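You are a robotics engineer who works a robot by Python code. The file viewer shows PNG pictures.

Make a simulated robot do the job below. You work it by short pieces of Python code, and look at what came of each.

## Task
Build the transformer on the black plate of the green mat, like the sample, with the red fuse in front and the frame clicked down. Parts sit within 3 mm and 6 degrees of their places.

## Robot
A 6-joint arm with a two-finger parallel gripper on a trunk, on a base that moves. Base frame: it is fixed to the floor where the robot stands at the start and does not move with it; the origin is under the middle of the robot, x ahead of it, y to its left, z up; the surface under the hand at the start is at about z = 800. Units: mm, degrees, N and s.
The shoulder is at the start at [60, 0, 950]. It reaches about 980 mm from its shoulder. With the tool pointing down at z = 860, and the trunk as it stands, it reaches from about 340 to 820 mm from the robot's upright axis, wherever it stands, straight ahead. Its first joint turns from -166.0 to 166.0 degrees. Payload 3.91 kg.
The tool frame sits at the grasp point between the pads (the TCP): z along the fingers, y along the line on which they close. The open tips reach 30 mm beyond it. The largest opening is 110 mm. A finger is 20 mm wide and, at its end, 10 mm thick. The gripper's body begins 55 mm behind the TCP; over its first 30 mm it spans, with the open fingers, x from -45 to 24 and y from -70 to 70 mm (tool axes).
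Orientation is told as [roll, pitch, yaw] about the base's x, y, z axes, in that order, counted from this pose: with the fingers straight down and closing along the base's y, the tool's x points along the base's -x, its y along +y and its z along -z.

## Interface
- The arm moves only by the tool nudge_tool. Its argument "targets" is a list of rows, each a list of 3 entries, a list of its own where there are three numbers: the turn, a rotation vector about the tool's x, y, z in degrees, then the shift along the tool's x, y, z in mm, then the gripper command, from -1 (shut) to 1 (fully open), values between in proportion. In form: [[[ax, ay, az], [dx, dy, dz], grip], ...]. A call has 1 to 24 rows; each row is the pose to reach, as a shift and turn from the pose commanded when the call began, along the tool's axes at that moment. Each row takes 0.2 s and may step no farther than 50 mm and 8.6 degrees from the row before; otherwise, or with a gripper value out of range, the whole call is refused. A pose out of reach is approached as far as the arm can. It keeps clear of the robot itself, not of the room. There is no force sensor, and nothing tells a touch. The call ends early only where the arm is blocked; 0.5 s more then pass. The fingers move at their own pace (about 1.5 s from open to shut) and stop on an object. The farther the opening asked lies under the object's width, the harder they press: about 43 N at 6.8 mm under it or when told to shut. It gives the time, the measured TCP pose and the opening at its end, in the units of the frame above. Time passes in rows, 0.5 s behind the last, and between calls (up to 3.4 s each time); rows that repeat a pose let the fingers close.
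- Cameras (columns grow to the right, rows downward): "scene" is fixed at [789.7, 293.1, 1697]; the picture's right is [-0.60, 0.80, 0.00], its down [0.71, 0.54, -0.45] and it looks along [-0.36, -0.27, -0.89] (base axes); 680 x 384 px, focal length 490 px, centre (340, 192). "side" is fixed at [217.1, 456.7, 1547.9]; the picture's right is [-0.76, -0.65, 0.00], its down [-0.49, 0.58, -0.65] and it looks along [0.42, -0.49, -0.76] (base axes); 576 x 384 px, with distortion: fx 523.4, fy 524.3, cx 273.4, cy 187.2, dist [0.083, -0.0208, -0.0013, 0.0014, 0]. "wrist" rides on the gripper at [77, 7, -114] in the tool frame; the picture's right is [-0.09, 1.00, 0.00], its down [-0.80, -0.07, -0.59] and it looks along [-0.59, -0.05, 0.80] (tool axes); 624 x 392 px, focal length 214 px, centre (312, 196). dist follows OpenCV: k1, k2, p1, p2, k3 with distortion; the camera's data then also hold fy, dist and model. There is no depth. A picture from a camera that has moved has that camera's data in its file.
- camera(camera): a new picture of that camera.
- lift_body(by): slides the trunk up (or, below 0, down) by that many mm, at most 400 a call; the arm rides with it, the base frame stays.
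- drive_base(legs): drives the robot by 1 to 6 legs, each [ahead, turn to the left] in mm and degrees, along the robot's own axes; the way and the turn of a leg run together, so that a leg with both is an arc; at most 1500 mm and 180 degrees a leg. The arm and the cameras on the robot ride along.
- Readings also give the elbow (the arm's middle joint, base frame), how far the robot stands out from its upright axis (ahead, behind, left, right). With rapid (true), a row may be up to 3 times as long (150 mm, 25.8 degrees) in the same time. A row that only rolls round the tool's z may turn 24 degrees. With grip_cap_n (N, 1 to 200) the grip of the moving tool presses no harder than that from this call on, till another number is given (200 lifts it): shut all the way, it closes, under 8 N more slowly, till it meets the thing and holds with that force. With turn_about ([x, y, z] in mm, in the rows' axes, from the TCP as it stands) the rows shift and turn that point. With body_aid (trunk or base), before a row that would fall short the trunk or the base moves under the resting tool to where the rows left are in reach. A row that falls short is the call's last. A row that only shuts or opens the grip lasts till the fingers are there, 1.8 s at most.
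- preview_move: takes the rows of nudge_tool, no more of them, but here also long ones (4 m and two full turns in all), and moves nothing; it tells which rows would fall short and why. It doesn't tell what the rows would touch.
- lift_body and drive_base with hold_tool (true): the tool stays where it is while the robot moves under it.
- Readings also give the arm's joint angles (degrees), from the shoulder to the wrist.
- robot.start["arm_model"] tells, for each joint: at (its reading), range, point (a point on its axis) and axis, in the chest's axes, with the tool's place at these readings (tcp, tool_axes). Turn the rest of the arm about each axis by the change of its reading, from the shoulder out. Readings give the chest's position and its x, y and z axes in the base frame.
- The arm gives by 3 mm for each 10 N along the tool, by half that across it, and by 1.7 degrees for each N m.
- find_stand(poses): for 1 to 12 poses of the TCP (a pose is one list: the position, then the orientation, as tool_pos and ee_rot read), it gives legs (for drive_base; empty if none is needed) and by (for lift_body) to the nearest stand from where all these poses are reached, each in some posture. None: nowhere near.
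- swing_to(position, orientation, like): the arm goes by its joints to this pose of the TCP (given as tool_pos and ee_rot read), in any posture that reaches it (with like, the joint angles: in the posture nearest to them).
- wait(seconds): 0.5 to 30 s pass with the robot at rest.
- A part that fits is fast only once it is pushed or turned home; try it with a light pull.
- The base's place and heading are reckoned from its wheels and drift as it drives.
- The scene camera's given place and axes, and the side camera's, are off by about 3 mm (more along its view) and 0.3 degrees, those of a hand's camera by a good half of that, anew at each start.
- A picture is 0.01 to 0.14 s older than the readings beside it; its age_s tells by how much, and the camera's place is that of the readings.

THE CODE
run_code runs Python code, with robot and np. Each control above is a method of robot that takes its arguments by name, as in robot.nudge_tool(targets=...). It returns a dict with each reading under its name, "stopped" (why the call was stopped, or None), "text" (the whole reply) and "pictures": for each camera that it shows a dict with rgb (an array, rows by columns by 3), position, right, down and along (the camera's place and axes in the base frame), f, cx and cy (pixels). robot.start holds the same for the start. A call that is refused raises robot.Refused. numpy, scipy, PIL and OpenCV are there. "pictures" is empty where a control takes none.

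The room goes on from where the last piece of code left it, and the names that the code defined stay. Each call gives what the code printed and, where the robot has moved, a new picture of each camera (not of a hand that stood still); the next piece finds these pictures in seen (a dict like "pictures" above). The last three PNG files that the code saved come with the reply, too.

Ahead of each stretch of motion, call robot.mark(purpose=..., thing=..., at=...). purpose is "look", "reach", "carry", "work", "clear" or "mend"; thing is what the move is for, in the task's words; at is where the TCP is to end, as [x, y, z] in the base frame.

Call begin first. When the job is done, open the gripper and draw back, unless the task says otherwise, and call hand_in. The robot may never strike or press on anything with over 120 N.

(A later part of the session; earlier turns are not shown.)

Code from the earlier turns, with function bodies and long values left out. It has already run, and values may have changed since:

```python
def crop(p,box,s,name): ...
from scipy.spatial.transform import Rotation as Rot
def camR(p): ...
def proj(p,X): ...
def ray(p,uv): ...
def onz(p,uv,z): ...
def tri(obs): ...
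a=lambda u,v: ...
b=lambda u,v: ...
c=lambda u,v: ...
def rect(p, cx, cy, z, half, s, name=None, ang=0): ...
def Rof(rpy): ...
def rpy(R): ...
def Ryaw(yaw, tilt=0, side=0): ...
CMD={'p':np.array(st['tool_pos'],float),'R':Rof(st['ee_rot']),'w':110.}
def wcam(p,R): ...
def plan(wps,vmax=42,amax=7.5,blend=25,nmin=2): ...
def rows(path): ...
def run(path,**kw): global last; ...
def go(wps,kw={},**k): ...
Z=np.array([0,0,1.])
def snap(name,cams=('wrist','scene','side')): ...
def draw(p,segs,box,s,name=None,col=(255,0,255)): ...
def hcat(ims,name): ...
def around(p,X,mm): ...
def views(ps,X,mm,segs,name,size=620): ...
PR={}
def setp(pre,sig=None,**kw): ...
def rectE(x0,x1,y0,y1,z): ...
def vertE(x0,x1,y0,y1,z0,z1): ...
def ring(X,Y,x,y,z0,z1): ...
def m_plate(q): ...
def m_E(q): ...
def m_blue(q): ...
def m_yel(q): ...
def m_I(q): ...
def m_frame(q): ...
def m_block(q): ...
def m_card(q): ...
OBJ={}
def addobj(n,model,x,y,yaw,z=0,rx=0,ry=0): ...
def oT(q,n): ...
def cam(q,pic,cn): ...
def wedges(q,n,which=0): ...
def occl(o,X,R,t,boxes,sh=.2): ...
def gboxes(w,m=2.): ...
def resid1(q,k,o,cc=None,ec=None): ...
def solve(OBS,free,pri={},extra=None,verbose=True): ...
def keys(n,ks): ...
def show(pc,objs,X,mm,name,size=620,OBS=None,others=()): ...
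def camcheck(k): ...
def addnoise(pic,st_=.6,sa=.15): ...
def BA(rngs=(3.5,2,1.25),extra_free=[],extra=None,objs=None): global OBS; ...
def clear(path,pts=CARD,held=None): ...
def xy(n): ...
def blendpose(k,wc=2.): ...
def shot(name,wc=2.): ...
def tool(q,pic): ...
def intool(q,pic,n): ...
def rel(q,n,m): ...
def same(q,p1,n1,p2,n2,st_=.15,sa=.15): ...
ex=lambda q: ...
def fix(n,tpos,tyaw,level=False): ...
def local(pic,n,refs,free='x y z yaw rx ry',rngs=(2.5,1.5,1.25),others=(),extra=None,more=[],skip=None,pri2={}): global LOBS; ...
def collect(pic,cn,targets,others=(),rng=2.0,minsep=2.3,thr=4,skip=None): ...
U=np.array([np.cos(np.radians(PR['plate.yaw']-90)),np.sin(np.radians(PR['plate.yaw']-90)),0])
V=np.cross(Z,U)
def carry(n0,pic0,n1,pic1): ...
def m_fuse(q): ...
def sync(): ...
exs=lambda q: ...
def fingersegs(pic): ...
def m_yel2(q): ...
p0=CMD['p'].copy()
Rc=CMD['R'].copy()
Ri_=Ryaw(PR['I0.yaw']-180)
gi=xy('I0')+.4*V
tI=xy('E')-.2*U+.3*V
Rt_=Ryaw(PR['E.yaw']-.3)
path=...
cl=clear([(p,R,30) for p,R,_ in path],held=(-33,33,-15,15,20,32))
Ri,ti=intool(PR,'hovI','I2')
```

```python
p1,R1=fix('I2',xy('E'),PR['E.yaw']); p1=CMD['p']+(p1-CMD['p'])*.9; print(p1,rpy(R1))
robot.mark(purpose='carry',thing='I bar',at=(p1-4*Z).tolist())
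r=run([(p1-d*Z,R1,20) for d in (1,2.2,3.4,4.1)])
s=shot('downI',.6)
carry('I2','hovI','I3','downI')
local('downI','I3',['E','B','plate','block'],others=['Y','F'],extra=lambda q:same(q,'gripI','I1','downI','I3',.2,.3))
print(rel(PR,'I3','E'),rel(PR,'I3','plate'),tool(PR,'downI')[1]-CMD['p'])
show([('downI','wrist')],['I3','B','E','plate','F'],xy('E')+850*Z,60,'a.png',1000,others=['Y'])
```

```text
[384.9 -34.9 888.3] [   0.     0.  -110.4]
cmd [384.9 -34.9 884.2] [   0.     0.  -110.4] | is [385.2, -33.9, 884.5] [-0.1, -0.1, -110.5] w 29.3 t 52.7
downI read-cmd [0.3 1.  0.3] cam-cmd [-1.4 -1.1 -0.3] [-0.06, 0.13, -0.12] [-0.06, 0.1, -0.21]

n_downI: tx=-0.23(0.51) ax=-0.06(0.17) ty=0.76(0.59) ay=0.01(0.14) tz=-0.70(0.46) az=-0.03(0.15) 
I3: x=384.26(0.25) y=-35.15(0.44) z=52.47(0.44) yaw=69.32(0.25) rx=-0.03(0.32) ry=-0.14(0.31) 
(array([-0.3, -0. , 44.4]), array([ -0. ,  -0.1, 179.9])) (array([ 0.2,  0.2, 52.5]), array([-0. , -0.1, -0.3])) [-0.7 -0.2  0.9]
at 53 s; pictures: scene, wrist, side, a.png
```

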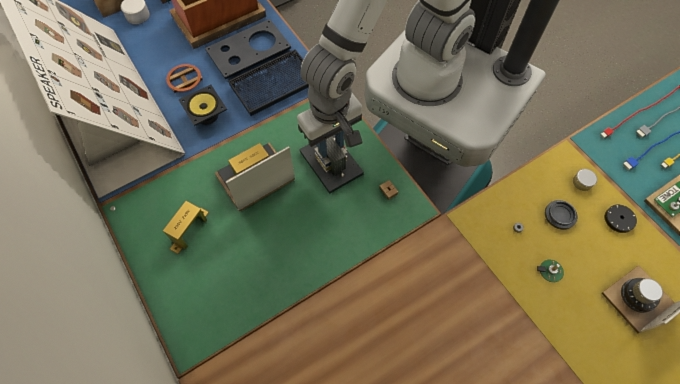

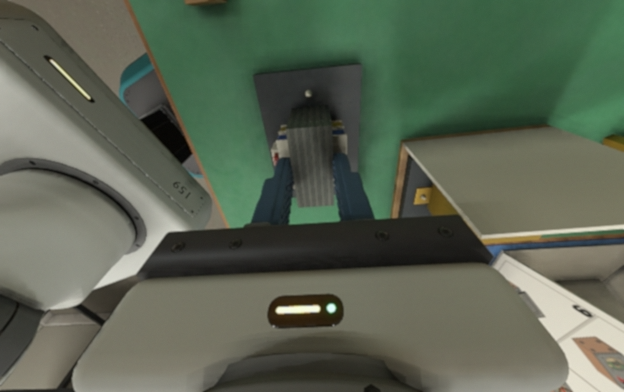

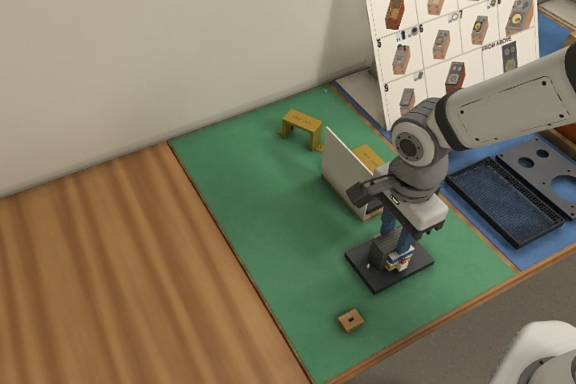

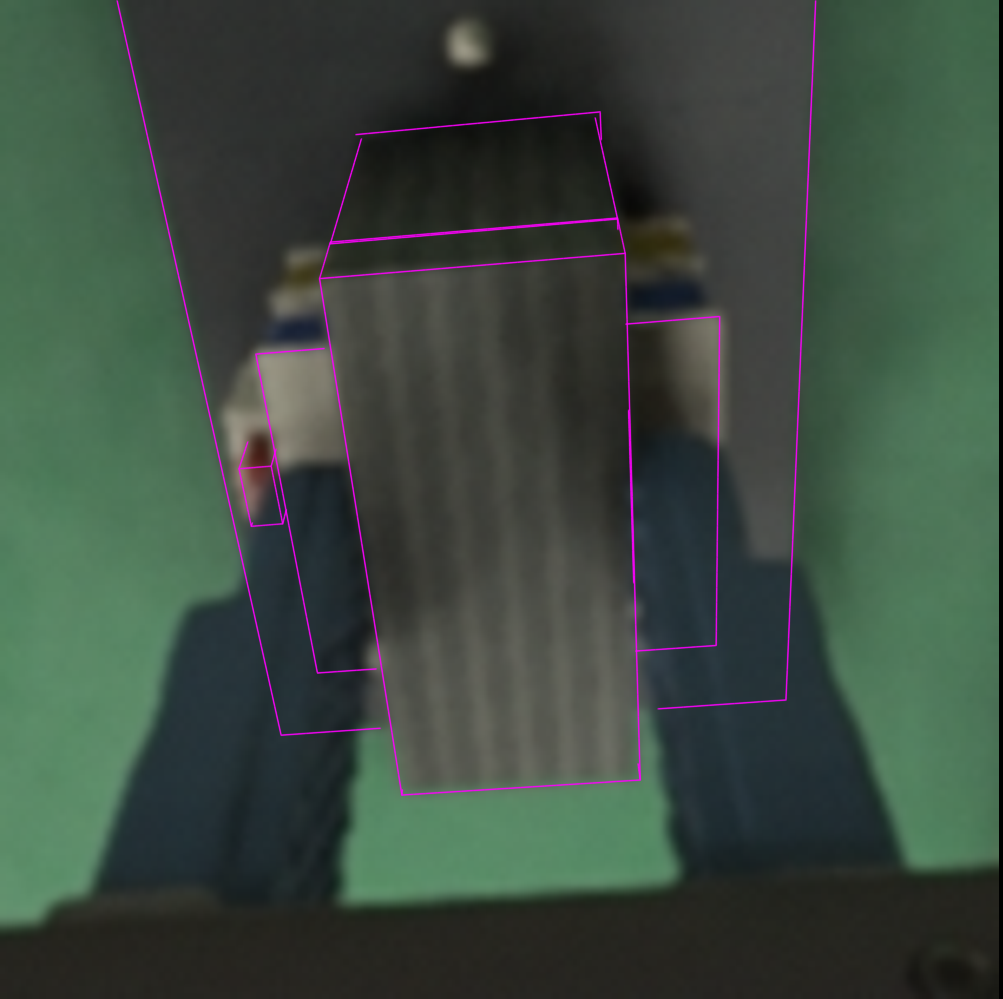

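```python
addobj('I',m_I,PR['I3.x'],PR['I3.y'],PR['I3.yaw'],z=52.05)
p0=CMD['p'].copy(); Rc=CMD['R'].copy()
gr=xy('frame0'); Rr=Ryaw(PR['frame0.yaw']-90)
keep=dict(CMD); CMD['w']=42.
path=plan([(p0+[0,0,92],Ryaw(-109),50),([530,-100,990],Ryaw(-96),75),(gr+[0,0,976],Ryaw(-84),88),(gr+897*Z,Rr,88)],blend=50)+[(gr+895*Z,Rr,88)]
CMD.update(keep)
cl=clear(path)
for (p,R,w_),c_ in zip(path,cl): print(p,rpy(R),round(w_),c_)
assert cl.min()>15
print(robot.preview_move(targets=rows(path))['text'])
robot.mark(purpose='clear',thing='I bar',at=p0.tolist())
r=run([(p0,Rc,42)])
robot.mark(purpose='reach',thing='frame',at=(gr+861*Z).tolist())
r=run(path)
s=shot('preR',.6)
local('preR',None,['frame0'],more=keys('f','lt'))
print(tool(PR,'preR')[1]-CMD['p'],intool(PR,'preR','frame0')[1])
show([('preR','wrist')],['frame0'],xy('frame0')+835*Z,65,'a.png',1000,OBS=LOBS)
show([('preR','side'),('preR','scene')],['I','Y','B','E','F'],xy('E')+835*Z,55,'c.png',800)
```

```text
[384.9 -34.9 902.5] [   0.     0.  -110.1] 44 35.0
[385.4 -35.1 939.1] [   0.     0.  -109.5] 47 40.0
[403.8 -43.4 972.2] [   0.     0.  -107.4] 53 31.0
[439.3 -59.3 981.4] [   0.     0.  -104.1] 59 25.0
[475.9 -75.7 984.9] [   0.     0.  -100.8] 66 29.0
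[512.5 -92.2 987.5] [  0.    0.  -97.6] 72 32.0
[ 549.2 -108.9  987.4] [  0.    0.  -94.4] 76 32.0
[ 585.8 -125.6  984.6] [  0.    0.  -91.3] 80 31.0
[ 622.3 -142.3  981. ] [  0.    0.  -88.3] 83 31.0
[ 657.4 -158.4  971.2] [  0.    0.  -85.2] 87 45.0
[ 673.8 -165.9  937.3] [  0.    0.  -83.1] 88 53.0
[ 673.8 -165.9  910.4] [  0.    0.  -82.4] 88 53.0
[ 673.8 -165.9  897. ] [  0.    0.  -82.1] 88 48.0
[ 673.8 -165.9  895. ] [  0.    0.  -82.1] 88 47.0
every row is in reach
cmd [384.9 -34.9 884.2] [   0.     0.  -110.4] | is [385.2, -33.9, 884.3] [0.0, -0.1, -110.5] w 42.5 t 53.4
cmd [ 673.8 -165.9  895. ] [  0.    0.  -82.1] | is [673.7, -166.5, 894.6] [-0.3, -0.2, -81.9] w 88.4 t 56.8
preR read-cmd [-0.1 -0.6 -0.4] cam-cmd [ 0.8 -0.9  0.2] [-0.24, 0.27, 0.19] [-0.16, 0.22, 0.31]

n_preR: tx=-0.19(0.48) ax=0.01(0.13) ty=0.02(0.40) ay=-0.02(0.14) tz=-0.96(0.27) az=0.10(0.10) 
f: lt=7.75(0.29) 
[ 0.  -0.   0.5] [ 0.2  0.3 94.4]
at 57 s; pictures: scene, wrist, side, a.png, c.png
```

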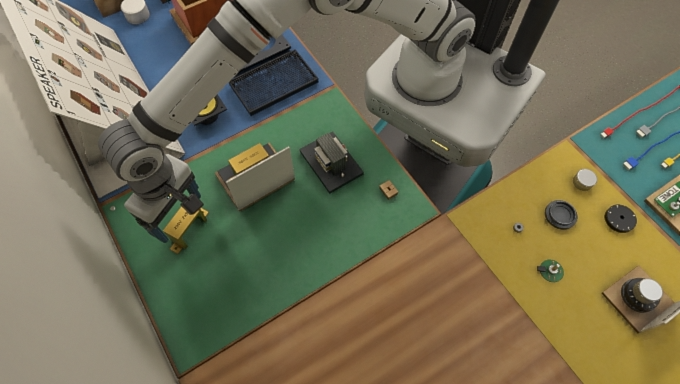

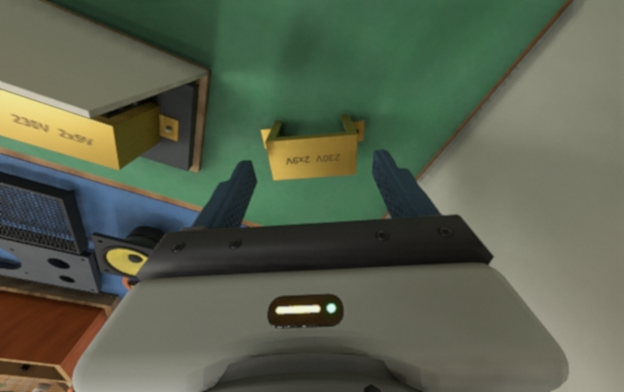

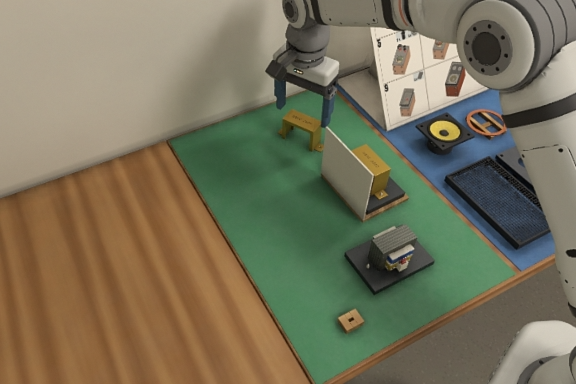

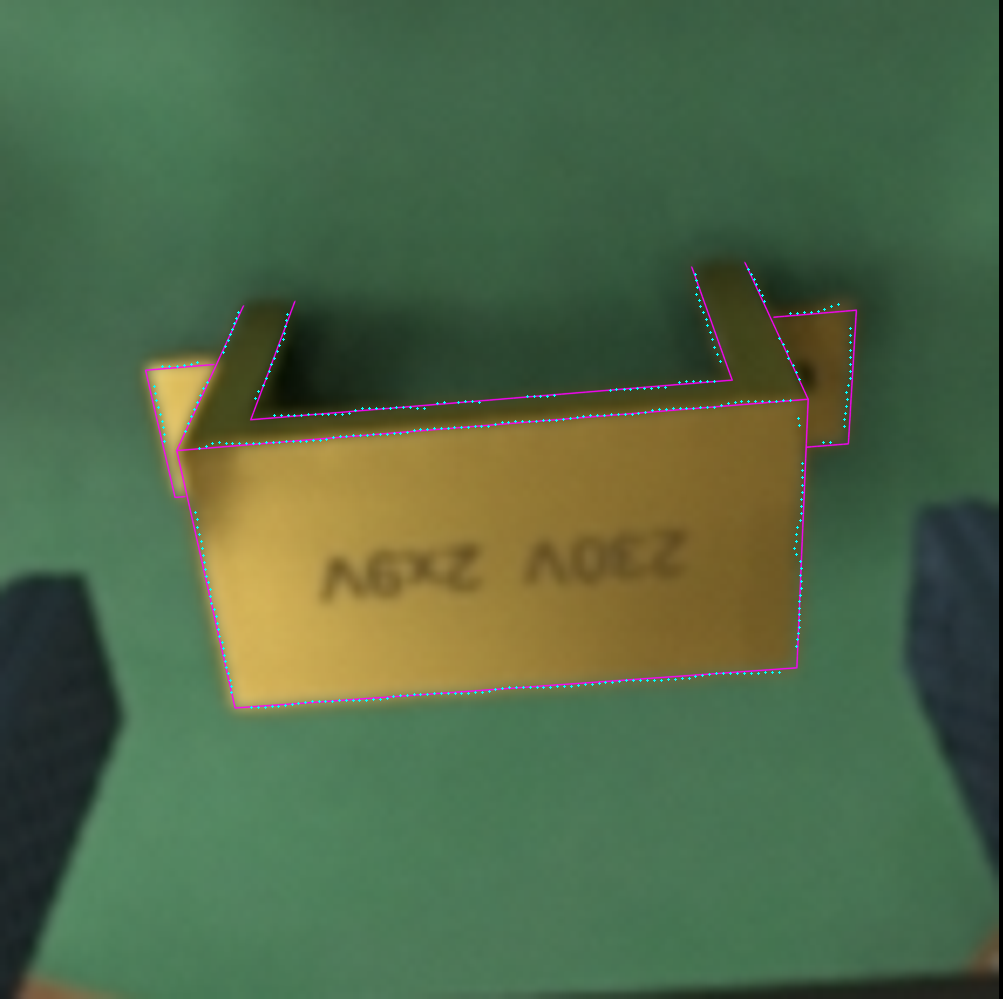

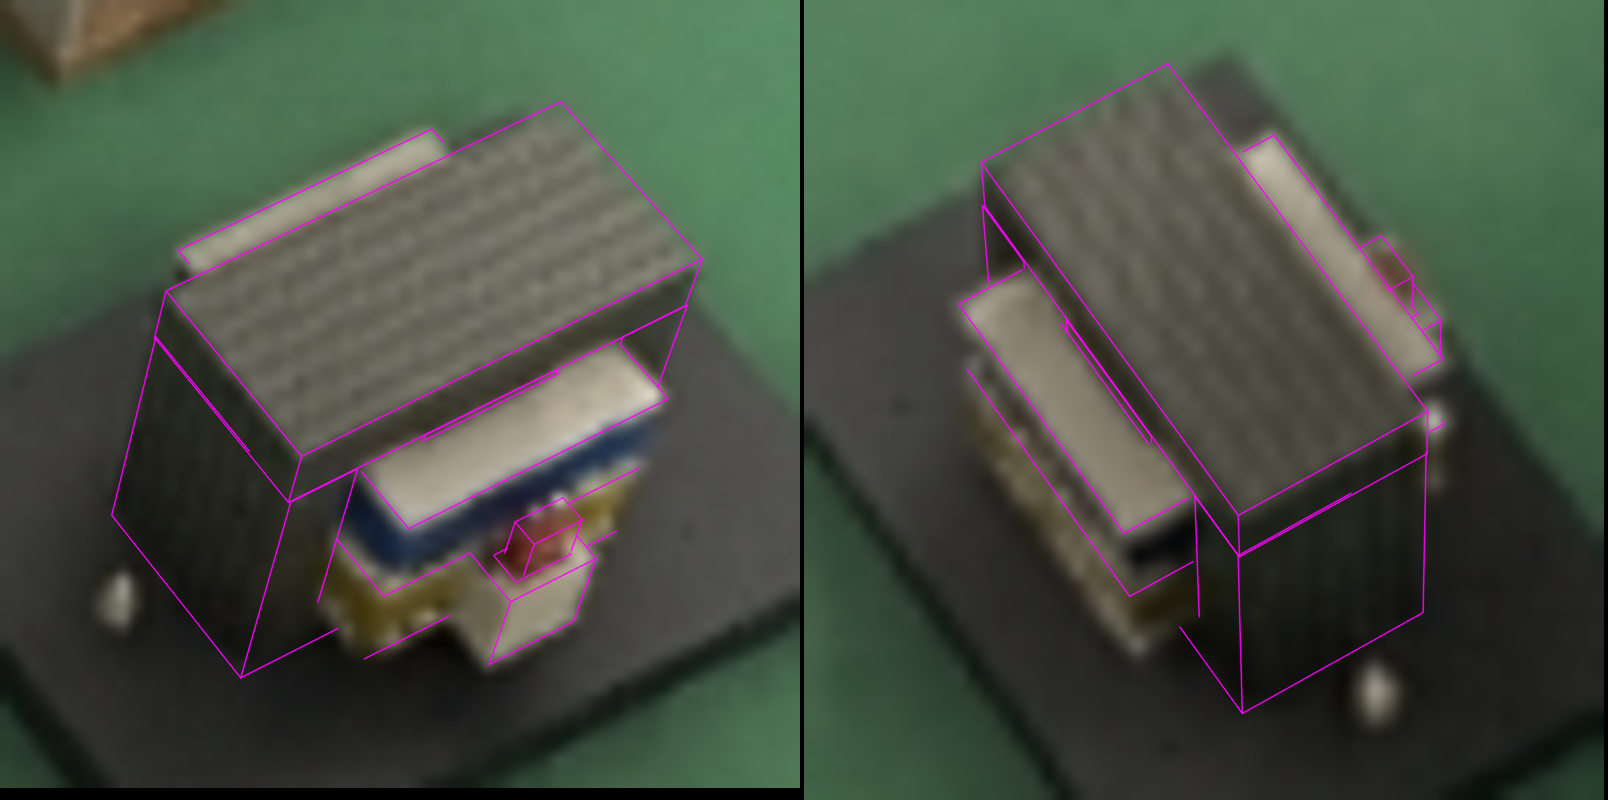

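```python
gr=CMD['p']*[1,1,0]; Rr=Ryaw(PR['frame0.yaw']-90-.2)
robot.mark(purpose='reach',thing='frame',at=(gr+861*Z).tolist())
r=run(plan([(gr+861*Z,Rr,82)],vmax=17)+[(gr+861*Z,Rr,60)])
s=shot('gripR',.6)
addobj('R1',m_frame,*xy('frame0')[:2],PR['frame0.yaw'])
local('gripR','R1',['Fs'],'x y z yaw rx ry',others=['Ps'],pri2={'R1.z':(0,.3),'R1.rx':(0,.4),'R1.ry':(0,.4)},more=keys('f','L T lw lt'))
Ri,ti=intool(PR,'gripR','R1'); print(ti,Rot.from_matrix(Ri).as_euler('xyz',degrees=True),tool(PR,'gripR')[1]-CMD['p'])
show([('gripR','wrist')],['R1'],xy('frame0')+835*Z,60,'a.png',1000,OBS=LOBS)
```

```text
cmd [ 673.8 -165.9  861. ] [  0.    0.  -82.3] | is [675.4, -166.0, 860.2] [0.0, 0.0, -82.3] w 70.4 t 58.4
gripR read-cmd [ 1.6 -0.1 -0.8] cam-cmd [ 0.8 -1.7  0.2] [0.0, 0.0, -0.01] [0.04, 0.07, 0.03]

n_gripR: tx=-0.38(0.44) ax=-0.15(0.09) ty=0.00(0.40) ay=0.01(0.11) tz=0.76(0.31) az=0.19(0.12) 
R1: x=674.70(0.29) y=-166.51(0.38) z=-0.09(0.25) yaw=7.86(0.20) rx=0.04(0.17) ry=-0.35(0.21) 
f: L=70.83(0.17) T=34.73(0.12) lw=7.32(0.10) lt=7.35(0.12) 
[ 1.   0.3 59.2] [-179.8    0.3   89.7] [ 0.6 -1.5 -0.8]
at 58 s; pictures: scene, wrist, side, a.png
```

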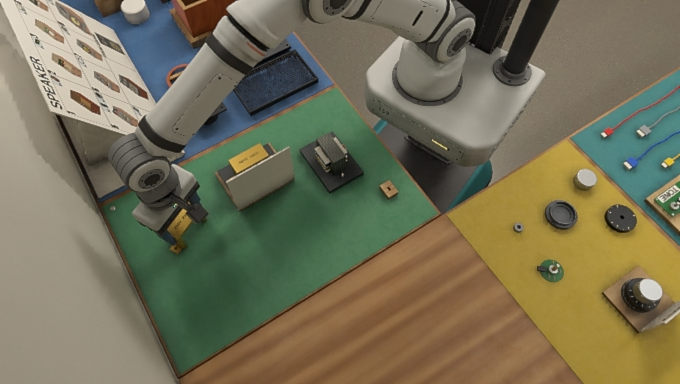

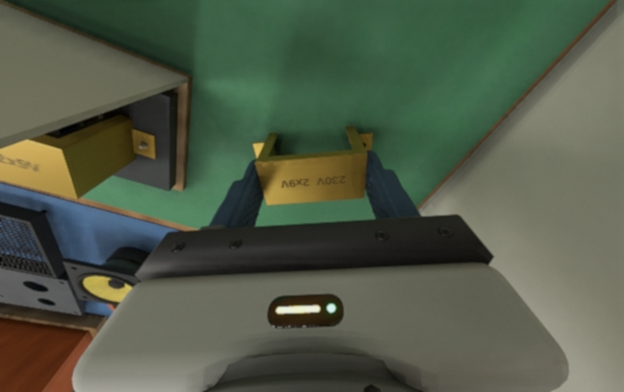

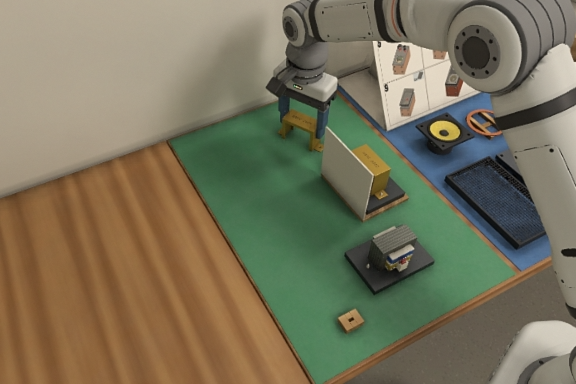

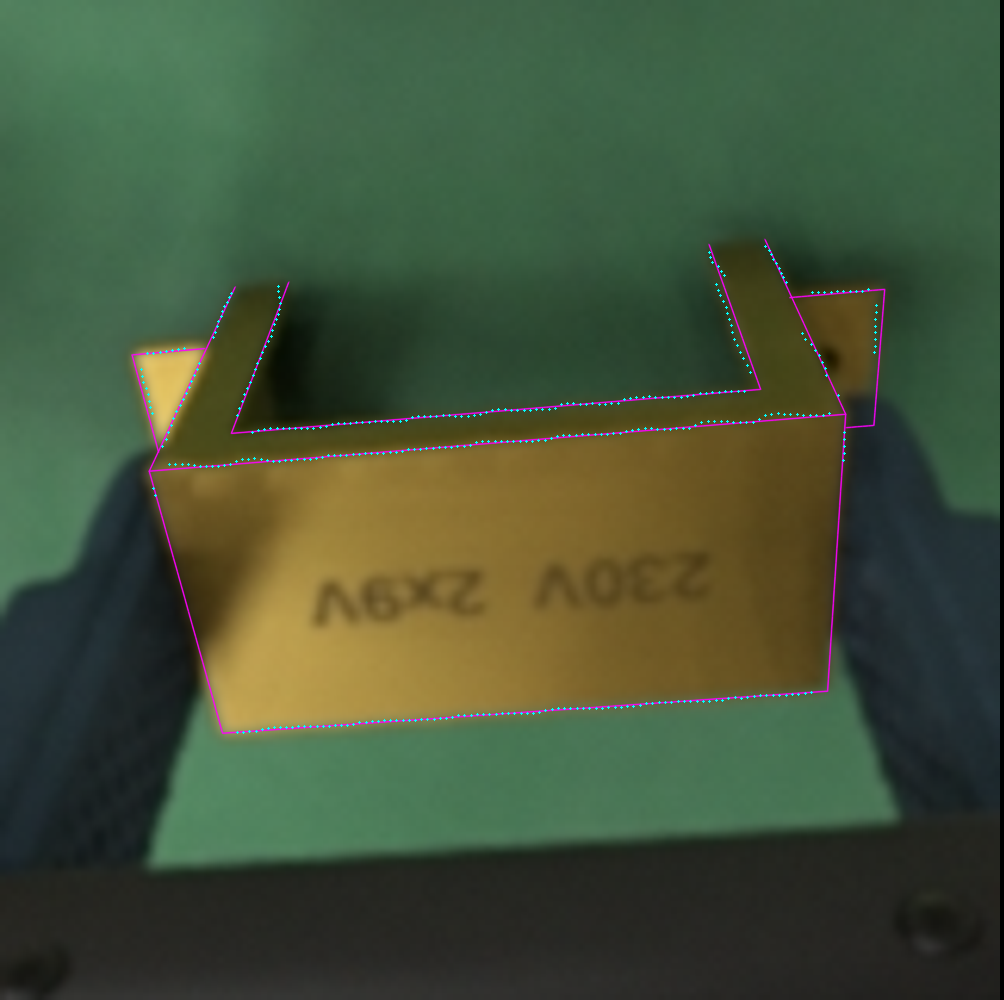

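```python
tR=(xy('E')+xy('I'))/2+1.0*U-.3*V; Rt_=Ryaw(PR['E.yaw']+90+.2)
path=plan([(gr+[0,3,1002],Ryaw(-76),None),([530,-92,1020],Ryaw(-50),None),(tR+[3,0,1008],Ryaw(-24),None),(tR+929.5*Z,Rt_,None)],blend=55)+[(tR+927.5*Z,Rt_,60)]
cl=clear([(p,R,71) for p,R,_ in path],held=(-18,19,-52,52,6,60))
for (p,R,w_),c_ in zip(path,cl): print(p,rpy(R),round(w_),c_)
assert cl.min()>15
print(robot.preview_move(targets=rows(path))['text'])
robot.mark(purpose='carry',thing='frame',at=(tR+872*Z).tolist())
r=run(path)
s=shot('hovR',.6)
def m_frame2(q):
    u_,o_,b_=m_frame(q); X,Y,lw=q['f.L']/2,q['f.T']/2,q['f.lw']
    return u_+[((s_*X,t_*Y,0),(s_*(X-lw),t_*Y,0)) for s_ in (-1,1) for t_ in (-1,1)],o_,b_
OBJ['R1']=m_frame2
carry('R1','gripR','R2','hovR')
local('hovR','R2',['I','B','Y','plate','block'],others=['E','F'],extra=lambda q:same(q,'gripR','R1','hovR','R2',.3,.3))
Ri,ti=intool(PR,'hovR','R2'); print(ti,Rot.from_matrix(Ri).as_euler('xyz',degrees=True))
print(rel(PR,'R2','I'),rel(PR,'R2','plate'),tool(PR,'hovR')[1]-CMD['p'])
show([('hovR','wrist')],['R2','I','B','E','plate','F'],xy('E')+865*Z,65,'a.png',1000,OBS=LOBS,others=['Y'])
show([('hovR','side'),('hovR','scene')],['R2','I','B','E'],xy('E')+865*Z,65,'c.png',800)
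```

```text
[ 673.8 -165.5  879.4] [  0.    0.  -81.5] 60 42.0
[ 673.8 -164.7  916.2] [  0.    0.  -79.8] 60 53.0
[ 673.3 -163.7  956.6] [  0.    0.  -77.9] 60 53.0
[ 658.9 -155.8  992.7] [  0.    0.  -73.8] 60 42.0
[ 626.  -139.4 1007.9] [  0.    0.  -67.4] 60 29.0
[ 590.  -121.6 1012.5] [  0.    0.  -60.8] 60 26.0
[ 553.7 -104.  1016.3] [  0.    0.  -54.3] 60 30.0
[ 516.8  -87.5 1017.4] [  0.    0.  -47.6] 60 31.0
[ 479.4  -72.  1015.7] [  0.    0.  -40.7] 60 30.0
[ 441.9  -57.2 1012.5] [  0.    0.  -33.9] 60 27.0
[ 405.6  -43.  1002.9] [  0.   0. -27.] 60 47.0
[386.7 -36.  970. ] [  0.    0.  -22.2] 60 64.0
[385.6 -36.  943. ] [  0.   0. -21.] 60 65.0
[385.1 -36.  929.5] [  0.    0.  -20.4] 60 66.0
[385.1 -36.  927.5] [  0.    0.  -20.4] 60 66.0
every row is in reach
cmd [385.1 -36.  927.5] [  0.    0.  -20.4] | is [383.4, -36.9, 929.8] [-0.1, 0.0, -20.4] w 70.4 t 61.7
hovR read-cmd [-1.7 -0.9  2.3] cam-cmd [-0.6 -1.7  1.1] [-0.09, 0.03, -0.04] [-0.17, -0.12, -0.15]

n_hovR: tx=-0.57(0.51) ax=-0.01(0.13) ty=-0.02(0.45) ay=0.12(0.11) tz=-0.65(0.38) az=-0.00(0.06) 
R2: x=383.09(0.19) y=-36.60(0.20) z=69.08(0.34) yaw=69.81(0.15) rx=-0.27(0.19) ry=-0.15(0.21) 
[ 0.8  0.2 59. ] [179.8   0.1  89.8]
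(array([-1.8,  0.6, 17. ]), array([-0.3, -0.2,  0.5])) (array([-1.6,  0.8, 69.1]), array([-0.3, -0.2,  0.2])) [-1.3 -1.1  1.7]
at 62 s; pictures: scene, wrist, side, a.png, c.png
```

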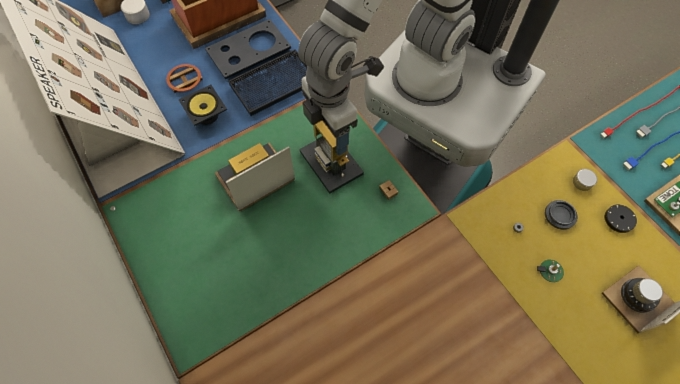

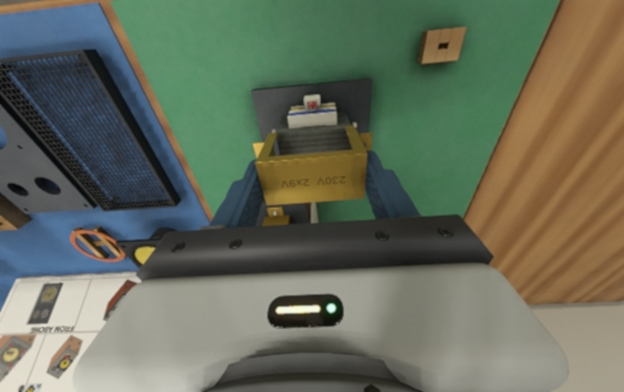

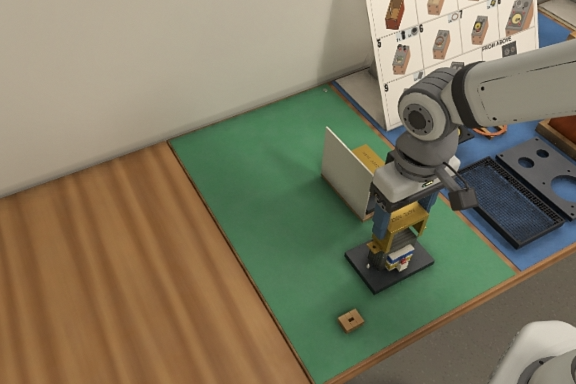

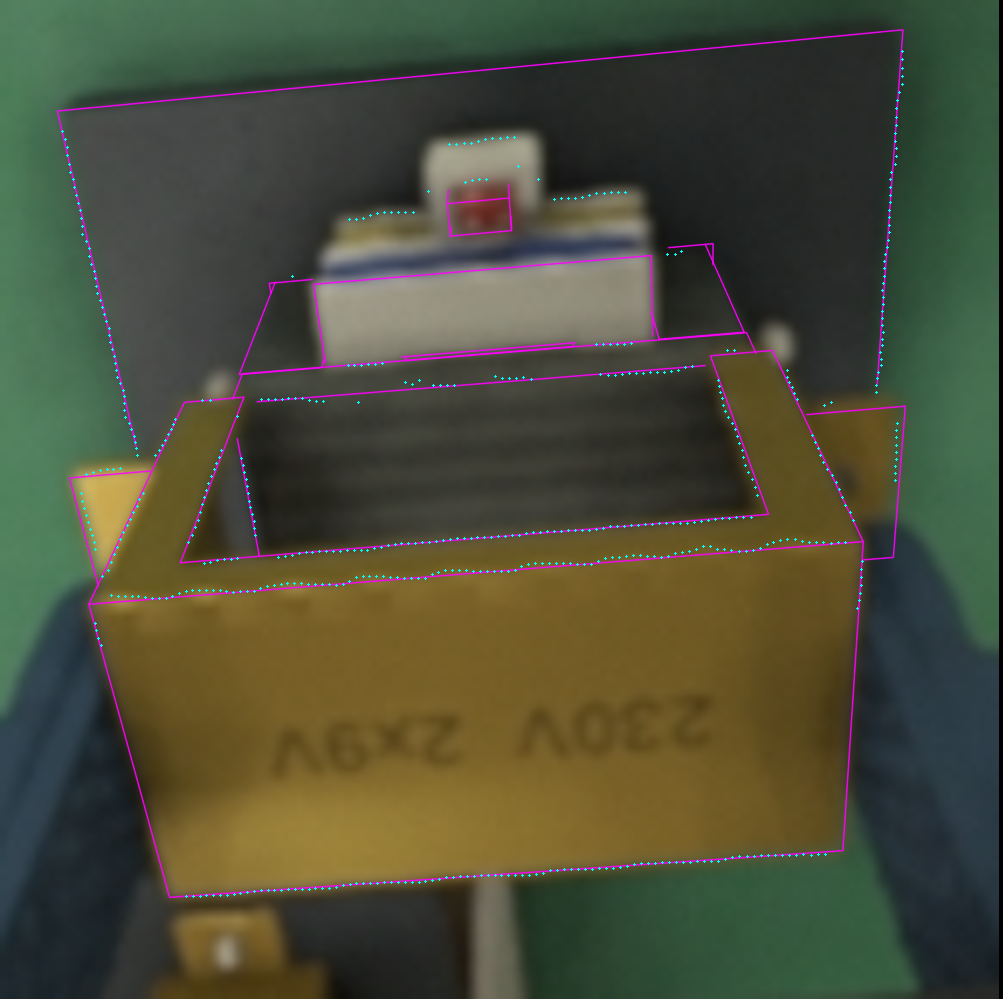

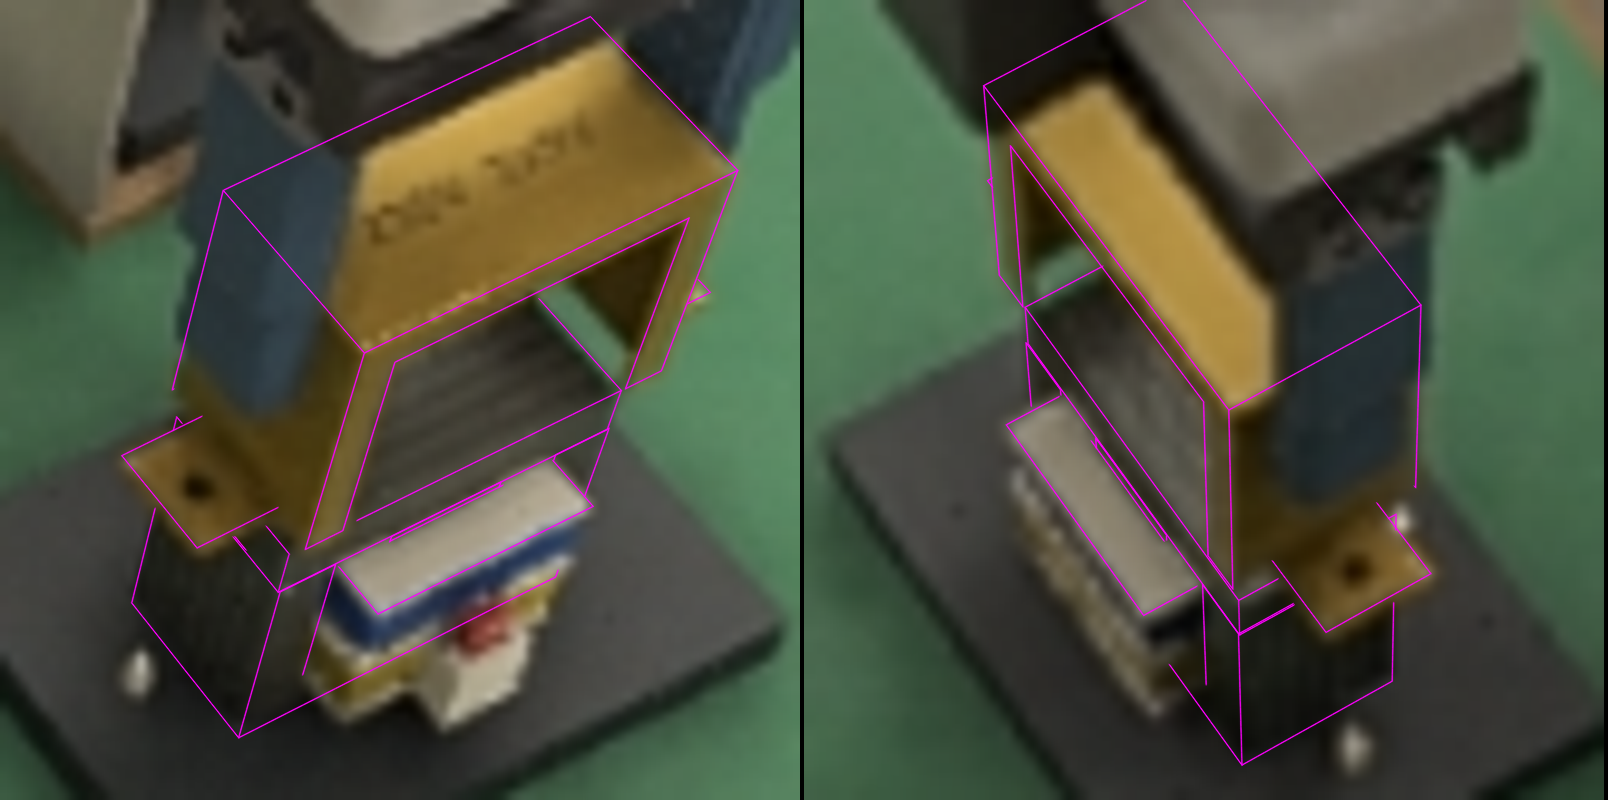

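```python
O={}
for pc in [('preR','side'),('preR','scene'),('hovR','wrist')]: O.update(collect(*pc,['I'],['E','B','Y']+(['R2'] if pc[0]=='hovR' else []),rng=1.25))
solve(O,keys('I','x y yaw'),pri={'I.x':(PR['I.x'],.3),'I.y':(PR['I.y'],.3),'I.yaw':(PR['I.yaw'],.3)})
print(rel(PR,'I','E'))
tg=(xy('E')+xy('I'))/2
p1,R1=fix('R2',tg,69.45); print(p1,rpy(R1))
robot.mark(purpose='carry',thing='frame',at=(p1-57*Z).tolist())
p0=CMD['p'].copy()
r=run([(p0+(p1-p0)*.6-1*Z,R1,60),(p1-2.4*Z,R1,60),(p1-3.4*Z,R1,60)])
s=shot('hovR2',.6)
carry('R2','hovR','R3','hovR2')
local('hovR2','R3',['I','B','Y','plate','block'],others=['E','F'],extra=lambda q:same(q,'gripR','R1','hovR2','R3',.3,.3))
print(rel(PR,'R3','I'),rel(PR,'R3','E'),rel(PR,'R3','plate'),tool(PR,'hovR2')[1]-CMD['p'])
show([('hovR2','wrist')],['R3','I','B','E','plate','F'],xy('E')+865*Z,65,'a.png',1000,others=['Y'])
```

```text
I: x=384.38(0.09) y=-35.05(0.12) yaw=69.12(0.20) 
(array([-0.5,  0. , 44. ]), array([  0. ,   0. , 179.7]))
[386.2 -34.6 927.5] [  0.    0.  -20.7]
cmd [386.2 -34.6 924.1] [  0.    0.  -20.7] | is [386.5, -35.0, 925.3] [0.0, 0.1, -20.6] w 70.4 t 62.6
hovR2 read-cmd [ 0.3 -0.4  1.2] cam-cmd [ 0.6 -1.4  0.7] [0.04, 0.09, 0.12] [-0.24, 0.07, 0.27]

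n_hovR2: tx=-0.94(0.53) ax=-0.01(0.13) ty=0.05(0.42) ay=0.14(0.12) tz=-0.76(0.37) az=-0.06(0.06) 
R3: x=385.36(0.19) y=-35.14(0.20) z=65.19(0.33) yaw=69.76(0.15) rx=-0.21(0.20) ry=-0.17(0.20) 
(array([ 0.3, -0.9, 13.1]), array([-0.2, -0.2,  0.6])) (array([-0.7,  1. , 57.1]), array([  -0.2,   -0.2, -179.7])) (array([ 0.6, -0.9, 65.2]), array([-0.2, -0.2,  0.2])) [-0.3 -1.   1.2]
at 63 s; pictures: scene, wrist, side, a.png
```

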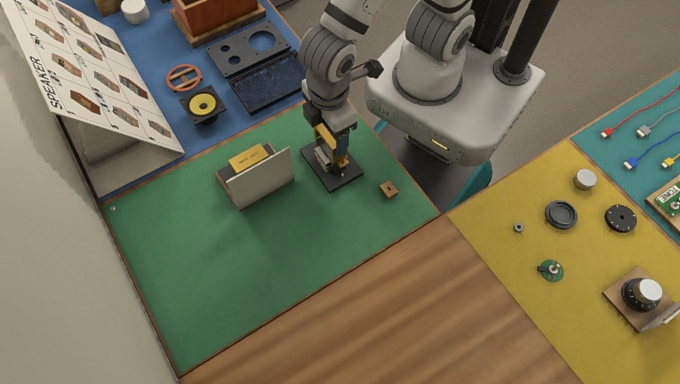

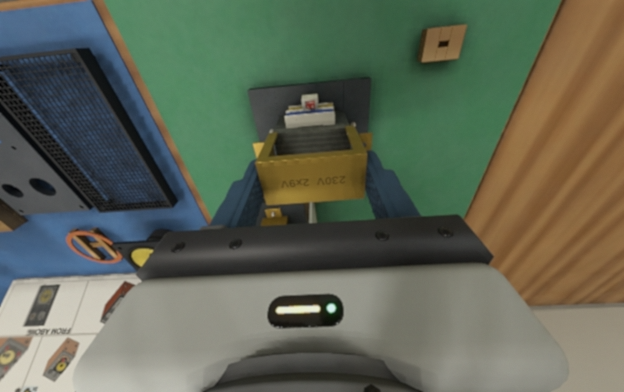

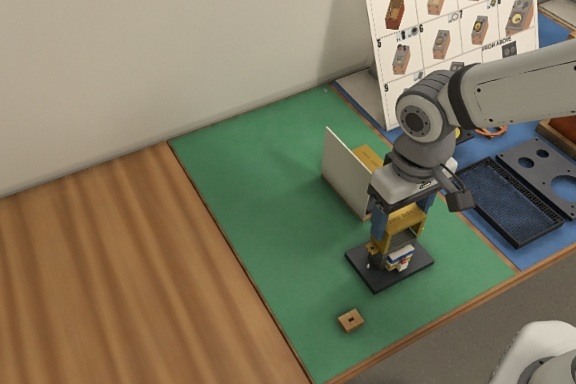

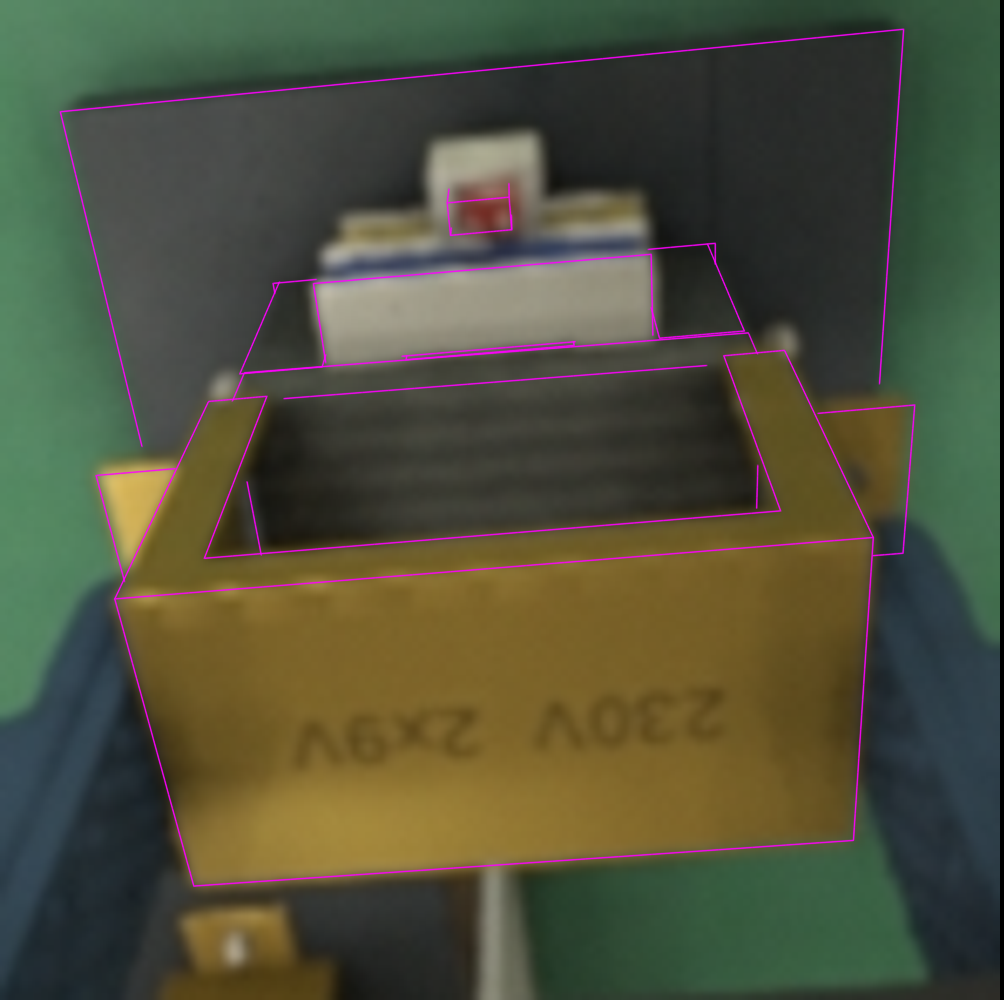

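```python
p1=CMD['p']-.85*U-.4*V; R1=Ryaw(rpy(CMD['R'])[2]-.25)
robot.mark(purpose='carry',thing='frame',at=(p1-53*Z).tolist())
r=run([(p1-d*Z,R1,60) for d in (.3,1.2,2.8,4.4,5.4)])
s=shot('inR',.6)
carry('R3','hovR2','R4','inR')
local('inR','R4',['I','B','Y','plate','block'],others=['E','F'],extra=lambda q:same(q,'gripR','R1','inR','R4',.4,.6))
Ri,ti=intool(PR,'inR','R4'); print(ti,Rot.from_matrix(Ri).as_euler('xyz',degrees=True))
print(rel(PR,'R4','I'),rel(PR,'R4','E'),rel(PR,'R4','plate'),tool(PR,'inR')[1]-CMD['p'])
show([('inR','wrist'),('inR','side')],['R4','I','B','E','plate','F'],xy('E')+865*Z,65,'a.png',950,others=['Y'])
```

```text
cmd [385.3 -34.7 918.7] [  0.   0. -21.] | is [385.5, -33.9, 919.5] [-0.1, 0.0, -20.9] w 70.4 t 63.8
inR read-cmd [0.2 0.8 0.8] cam-cmd [-0.2 -0.7  0.6] [-0.09, 0.04, 0.07] [-0.19, -0.03, -0.07]

n_inR: tx=-0.77(0.49) ax=-0.04(0.13) ty=0.04(0.40) ay=0.07(0.11) tz=-0.35(0.35) az=-0.02(0.06) 
R4: x=384.60(0.20) y=-34.95(0.21) z=59.19(0.32) yaw=69.09(0.18) rx=-0.49(0.22) ry=0.05(0.25) 
[ 0.5  0.1 59.1] [179.6   0.   90. ]
(array([ 0.2, -0.2,  7.1]), array([-0.5,  0.1, -0. ])) (array([-0.7,  0.2, 51.1]), array([ -0.5,   0.1, 179.7])) (array([ 0.5, -0.1, 59.2]), array([-0.5,  0.1, -0.5])) [-0.3 -0.5  0.7]
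at 64 s; pictures: scene, wrist, side, a.png
```

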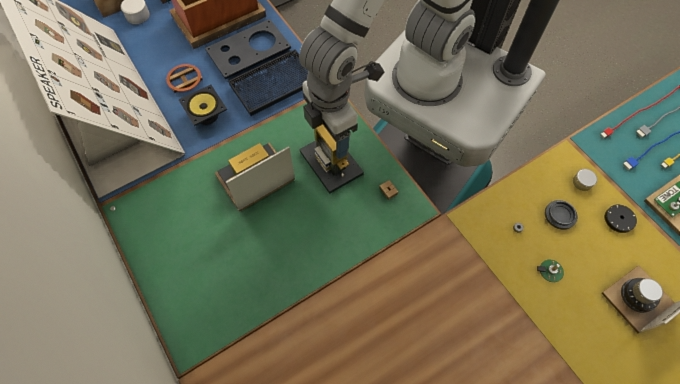

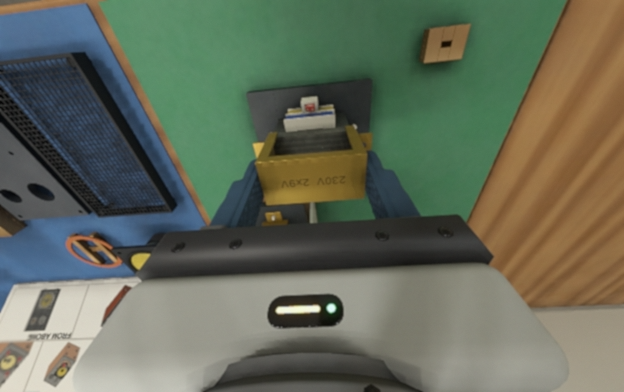

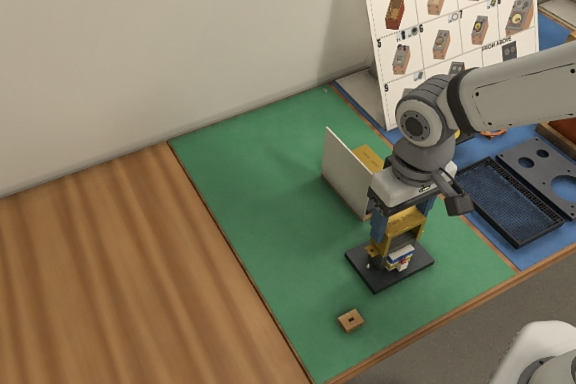

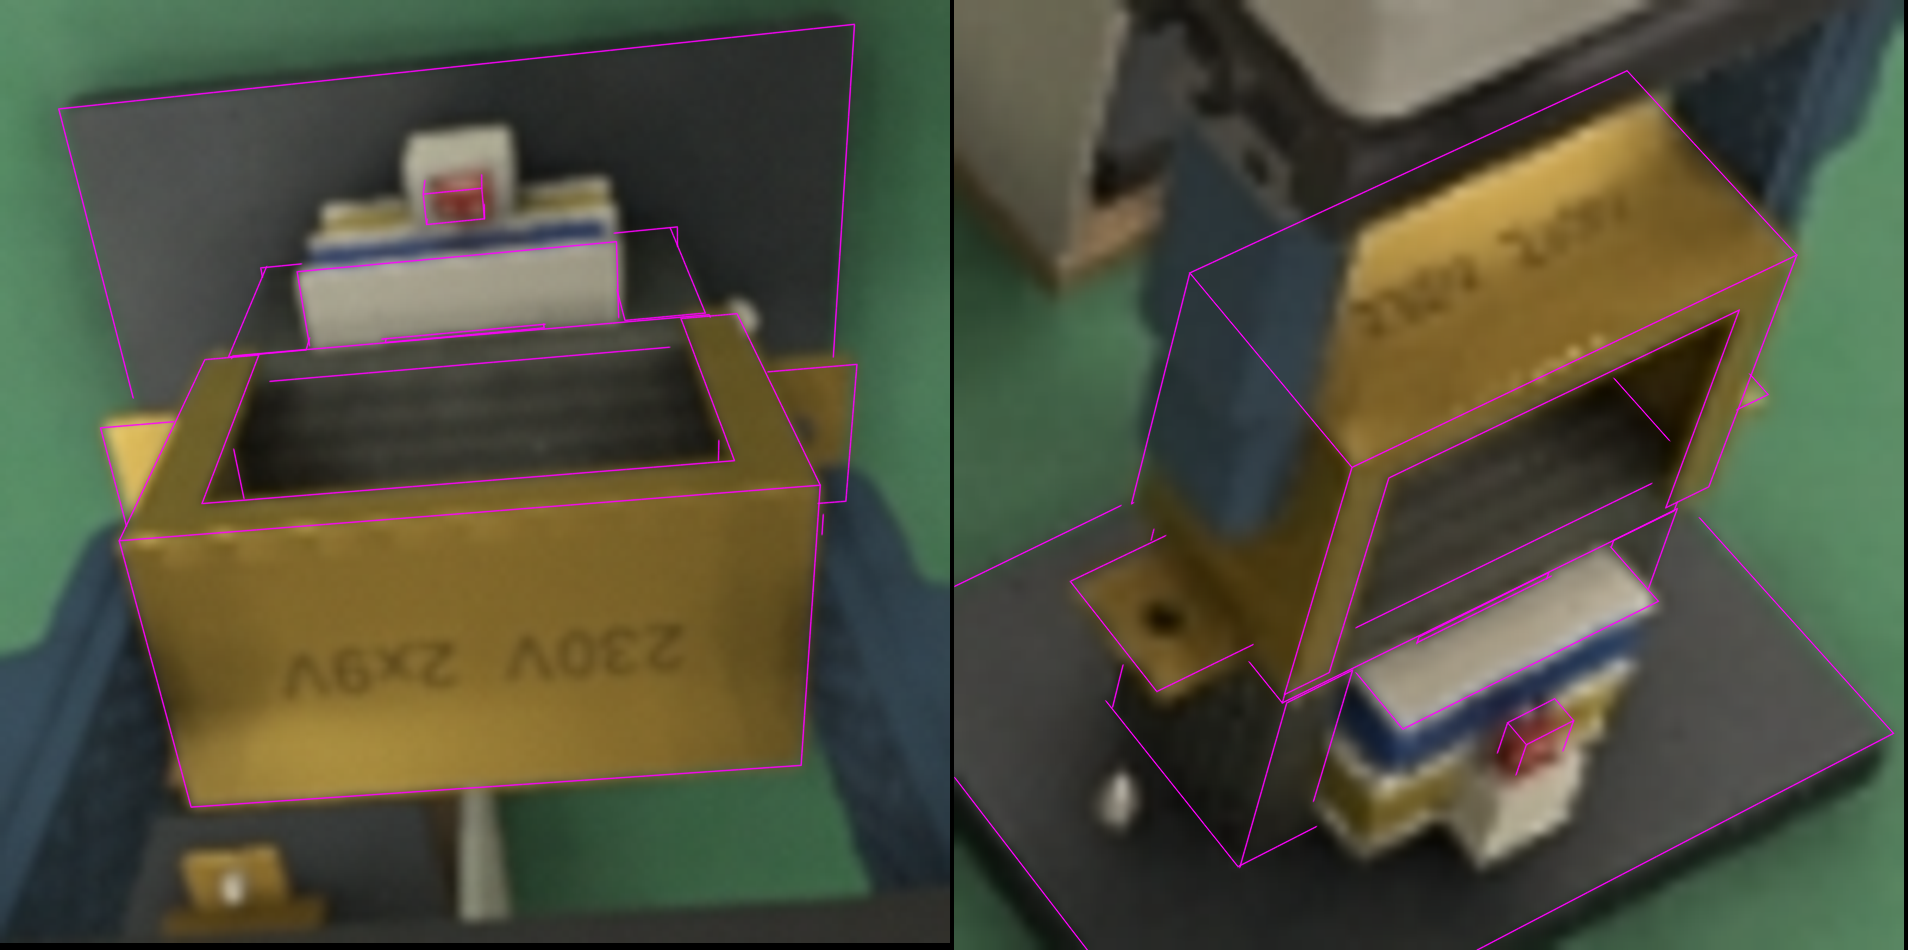

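```python
p1=CMD['p']-.45*V-.1*U; R1=Ryaw(rpy(CMD['R'])[2]+.25)
robot.mark(purpose='carry',thing='frame',at=(p1-47*Z).tolist())
r=run([(p1-d*Z,R1,60) for d in (2,5,8,11,12.5)])
s=shot('inR2',.6)
carry('R4','inR','R5','inR2')
local('inR2','R5',['I','B','Y','plate','block'],others=['E','F'],rngs=(3,2,1.25),extra=lambda q:same(q,'gripR','R1','inR2','R5',.4,.6))
t_,a_=rel(PR,'R5','plate'); print(t_,a_,intool(PR,'inR2','R5')[1],tool(PR,'inR2')[1]-CMD['p'])
if t_[2]<49.5 and r['tool_pos'][2]-CMD['p'][2]<3:
    p2=CMD['p']-np.clip(t_[0],-.4,.4)*V+np.clip(t_[1],-.4,.4)*U
    r=run([(p2-d*Z,R1,60) for d in (4,11,18,23,26.5,29,30)])
    s=shot('pinR',.6)
    carry('R5','inR2','R6','pinR')
    local('pinR','R6',['B','Y','plate','block'],others=['E','F','I'],rngs=(3,2,1.25),extra=lambda q:same(q,'gripR','R1','pinR','R6',.4,.6))
    print(rel(PR,'R6','plate'),intool(PR,'pinR','R6')[1],tool(PR,'pinR')[1]-CMD['p'])
    show([('pinR','wrist'),('pinR','side')],['R6','I','B','E','plate','F'],xy('E')+840*Z,65,'a.png',950,others=['Y'])
```

```text
cmd [385.1 -35.1 906.2] [  0.    0.  -20.7] | is [384.4, -34.5, 906.7] [-0.3, -0.2, -20.7] w 70.4 t 65.1
inR2 read-cmd [-0.7  0.6  0.5] cam-cmd [ 0.3 -0.   1. ] [-0.35, -0.08, 0.02] [-0.47, -0.13, -0.1]

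n_inR2: tx=0.01(0.45) ax=0.09(0.11) ty=0.79(0.32) ay=-0.02(0.10) tz=0.11(0.35) az=0.02(0.06) 
R5: x=384.94(0.20) y=-35.11(0.20) z=46.75(0.34) yaw=69.30(0.17) rx=-0.57(0.21) ry=0.24(0.26) 
[ 0.5 -0.4 46.7] [-0.6  0.2 -0.3] [ 0.5  0.1 59. ] [ 0.3 -0.   0.7]
cmd [384.5 -35.3 876.2] [  0.    0.  -20.7] | is [385.1, -34.9, 877.5] [-0.1, -0.1, -20.9] w 70.4 t 66.8
pinR read-cmd [0.6 0.4 1.3] cam-cmd [-0.2 -0.1  1.9] [-0.13, -0.06, -0.18] [-0.2, -0.06, -0.17]

n_pinR: tx=-0.48(0.38) ax=0.01(0.15) ty=0.29(0.44) ay=0.01(0.10) tz=0.02(0.30) az=-0.06(0.05) 
R6: x=383.87(0.15) y=-35.29(0.15) z=17.26(0.30) yaw=69.29(0.15) rx=0.01(0.21) ry=-0.01(0.23) 
(array([-0.1,  0.5, 17.3]), array([ 0. , -0. , -0.3])) [ 1.   0.2 59. ] [ 0.2 -0.4  1.2]
at 67 s; pictures: scene, wrist, side, a.png
```

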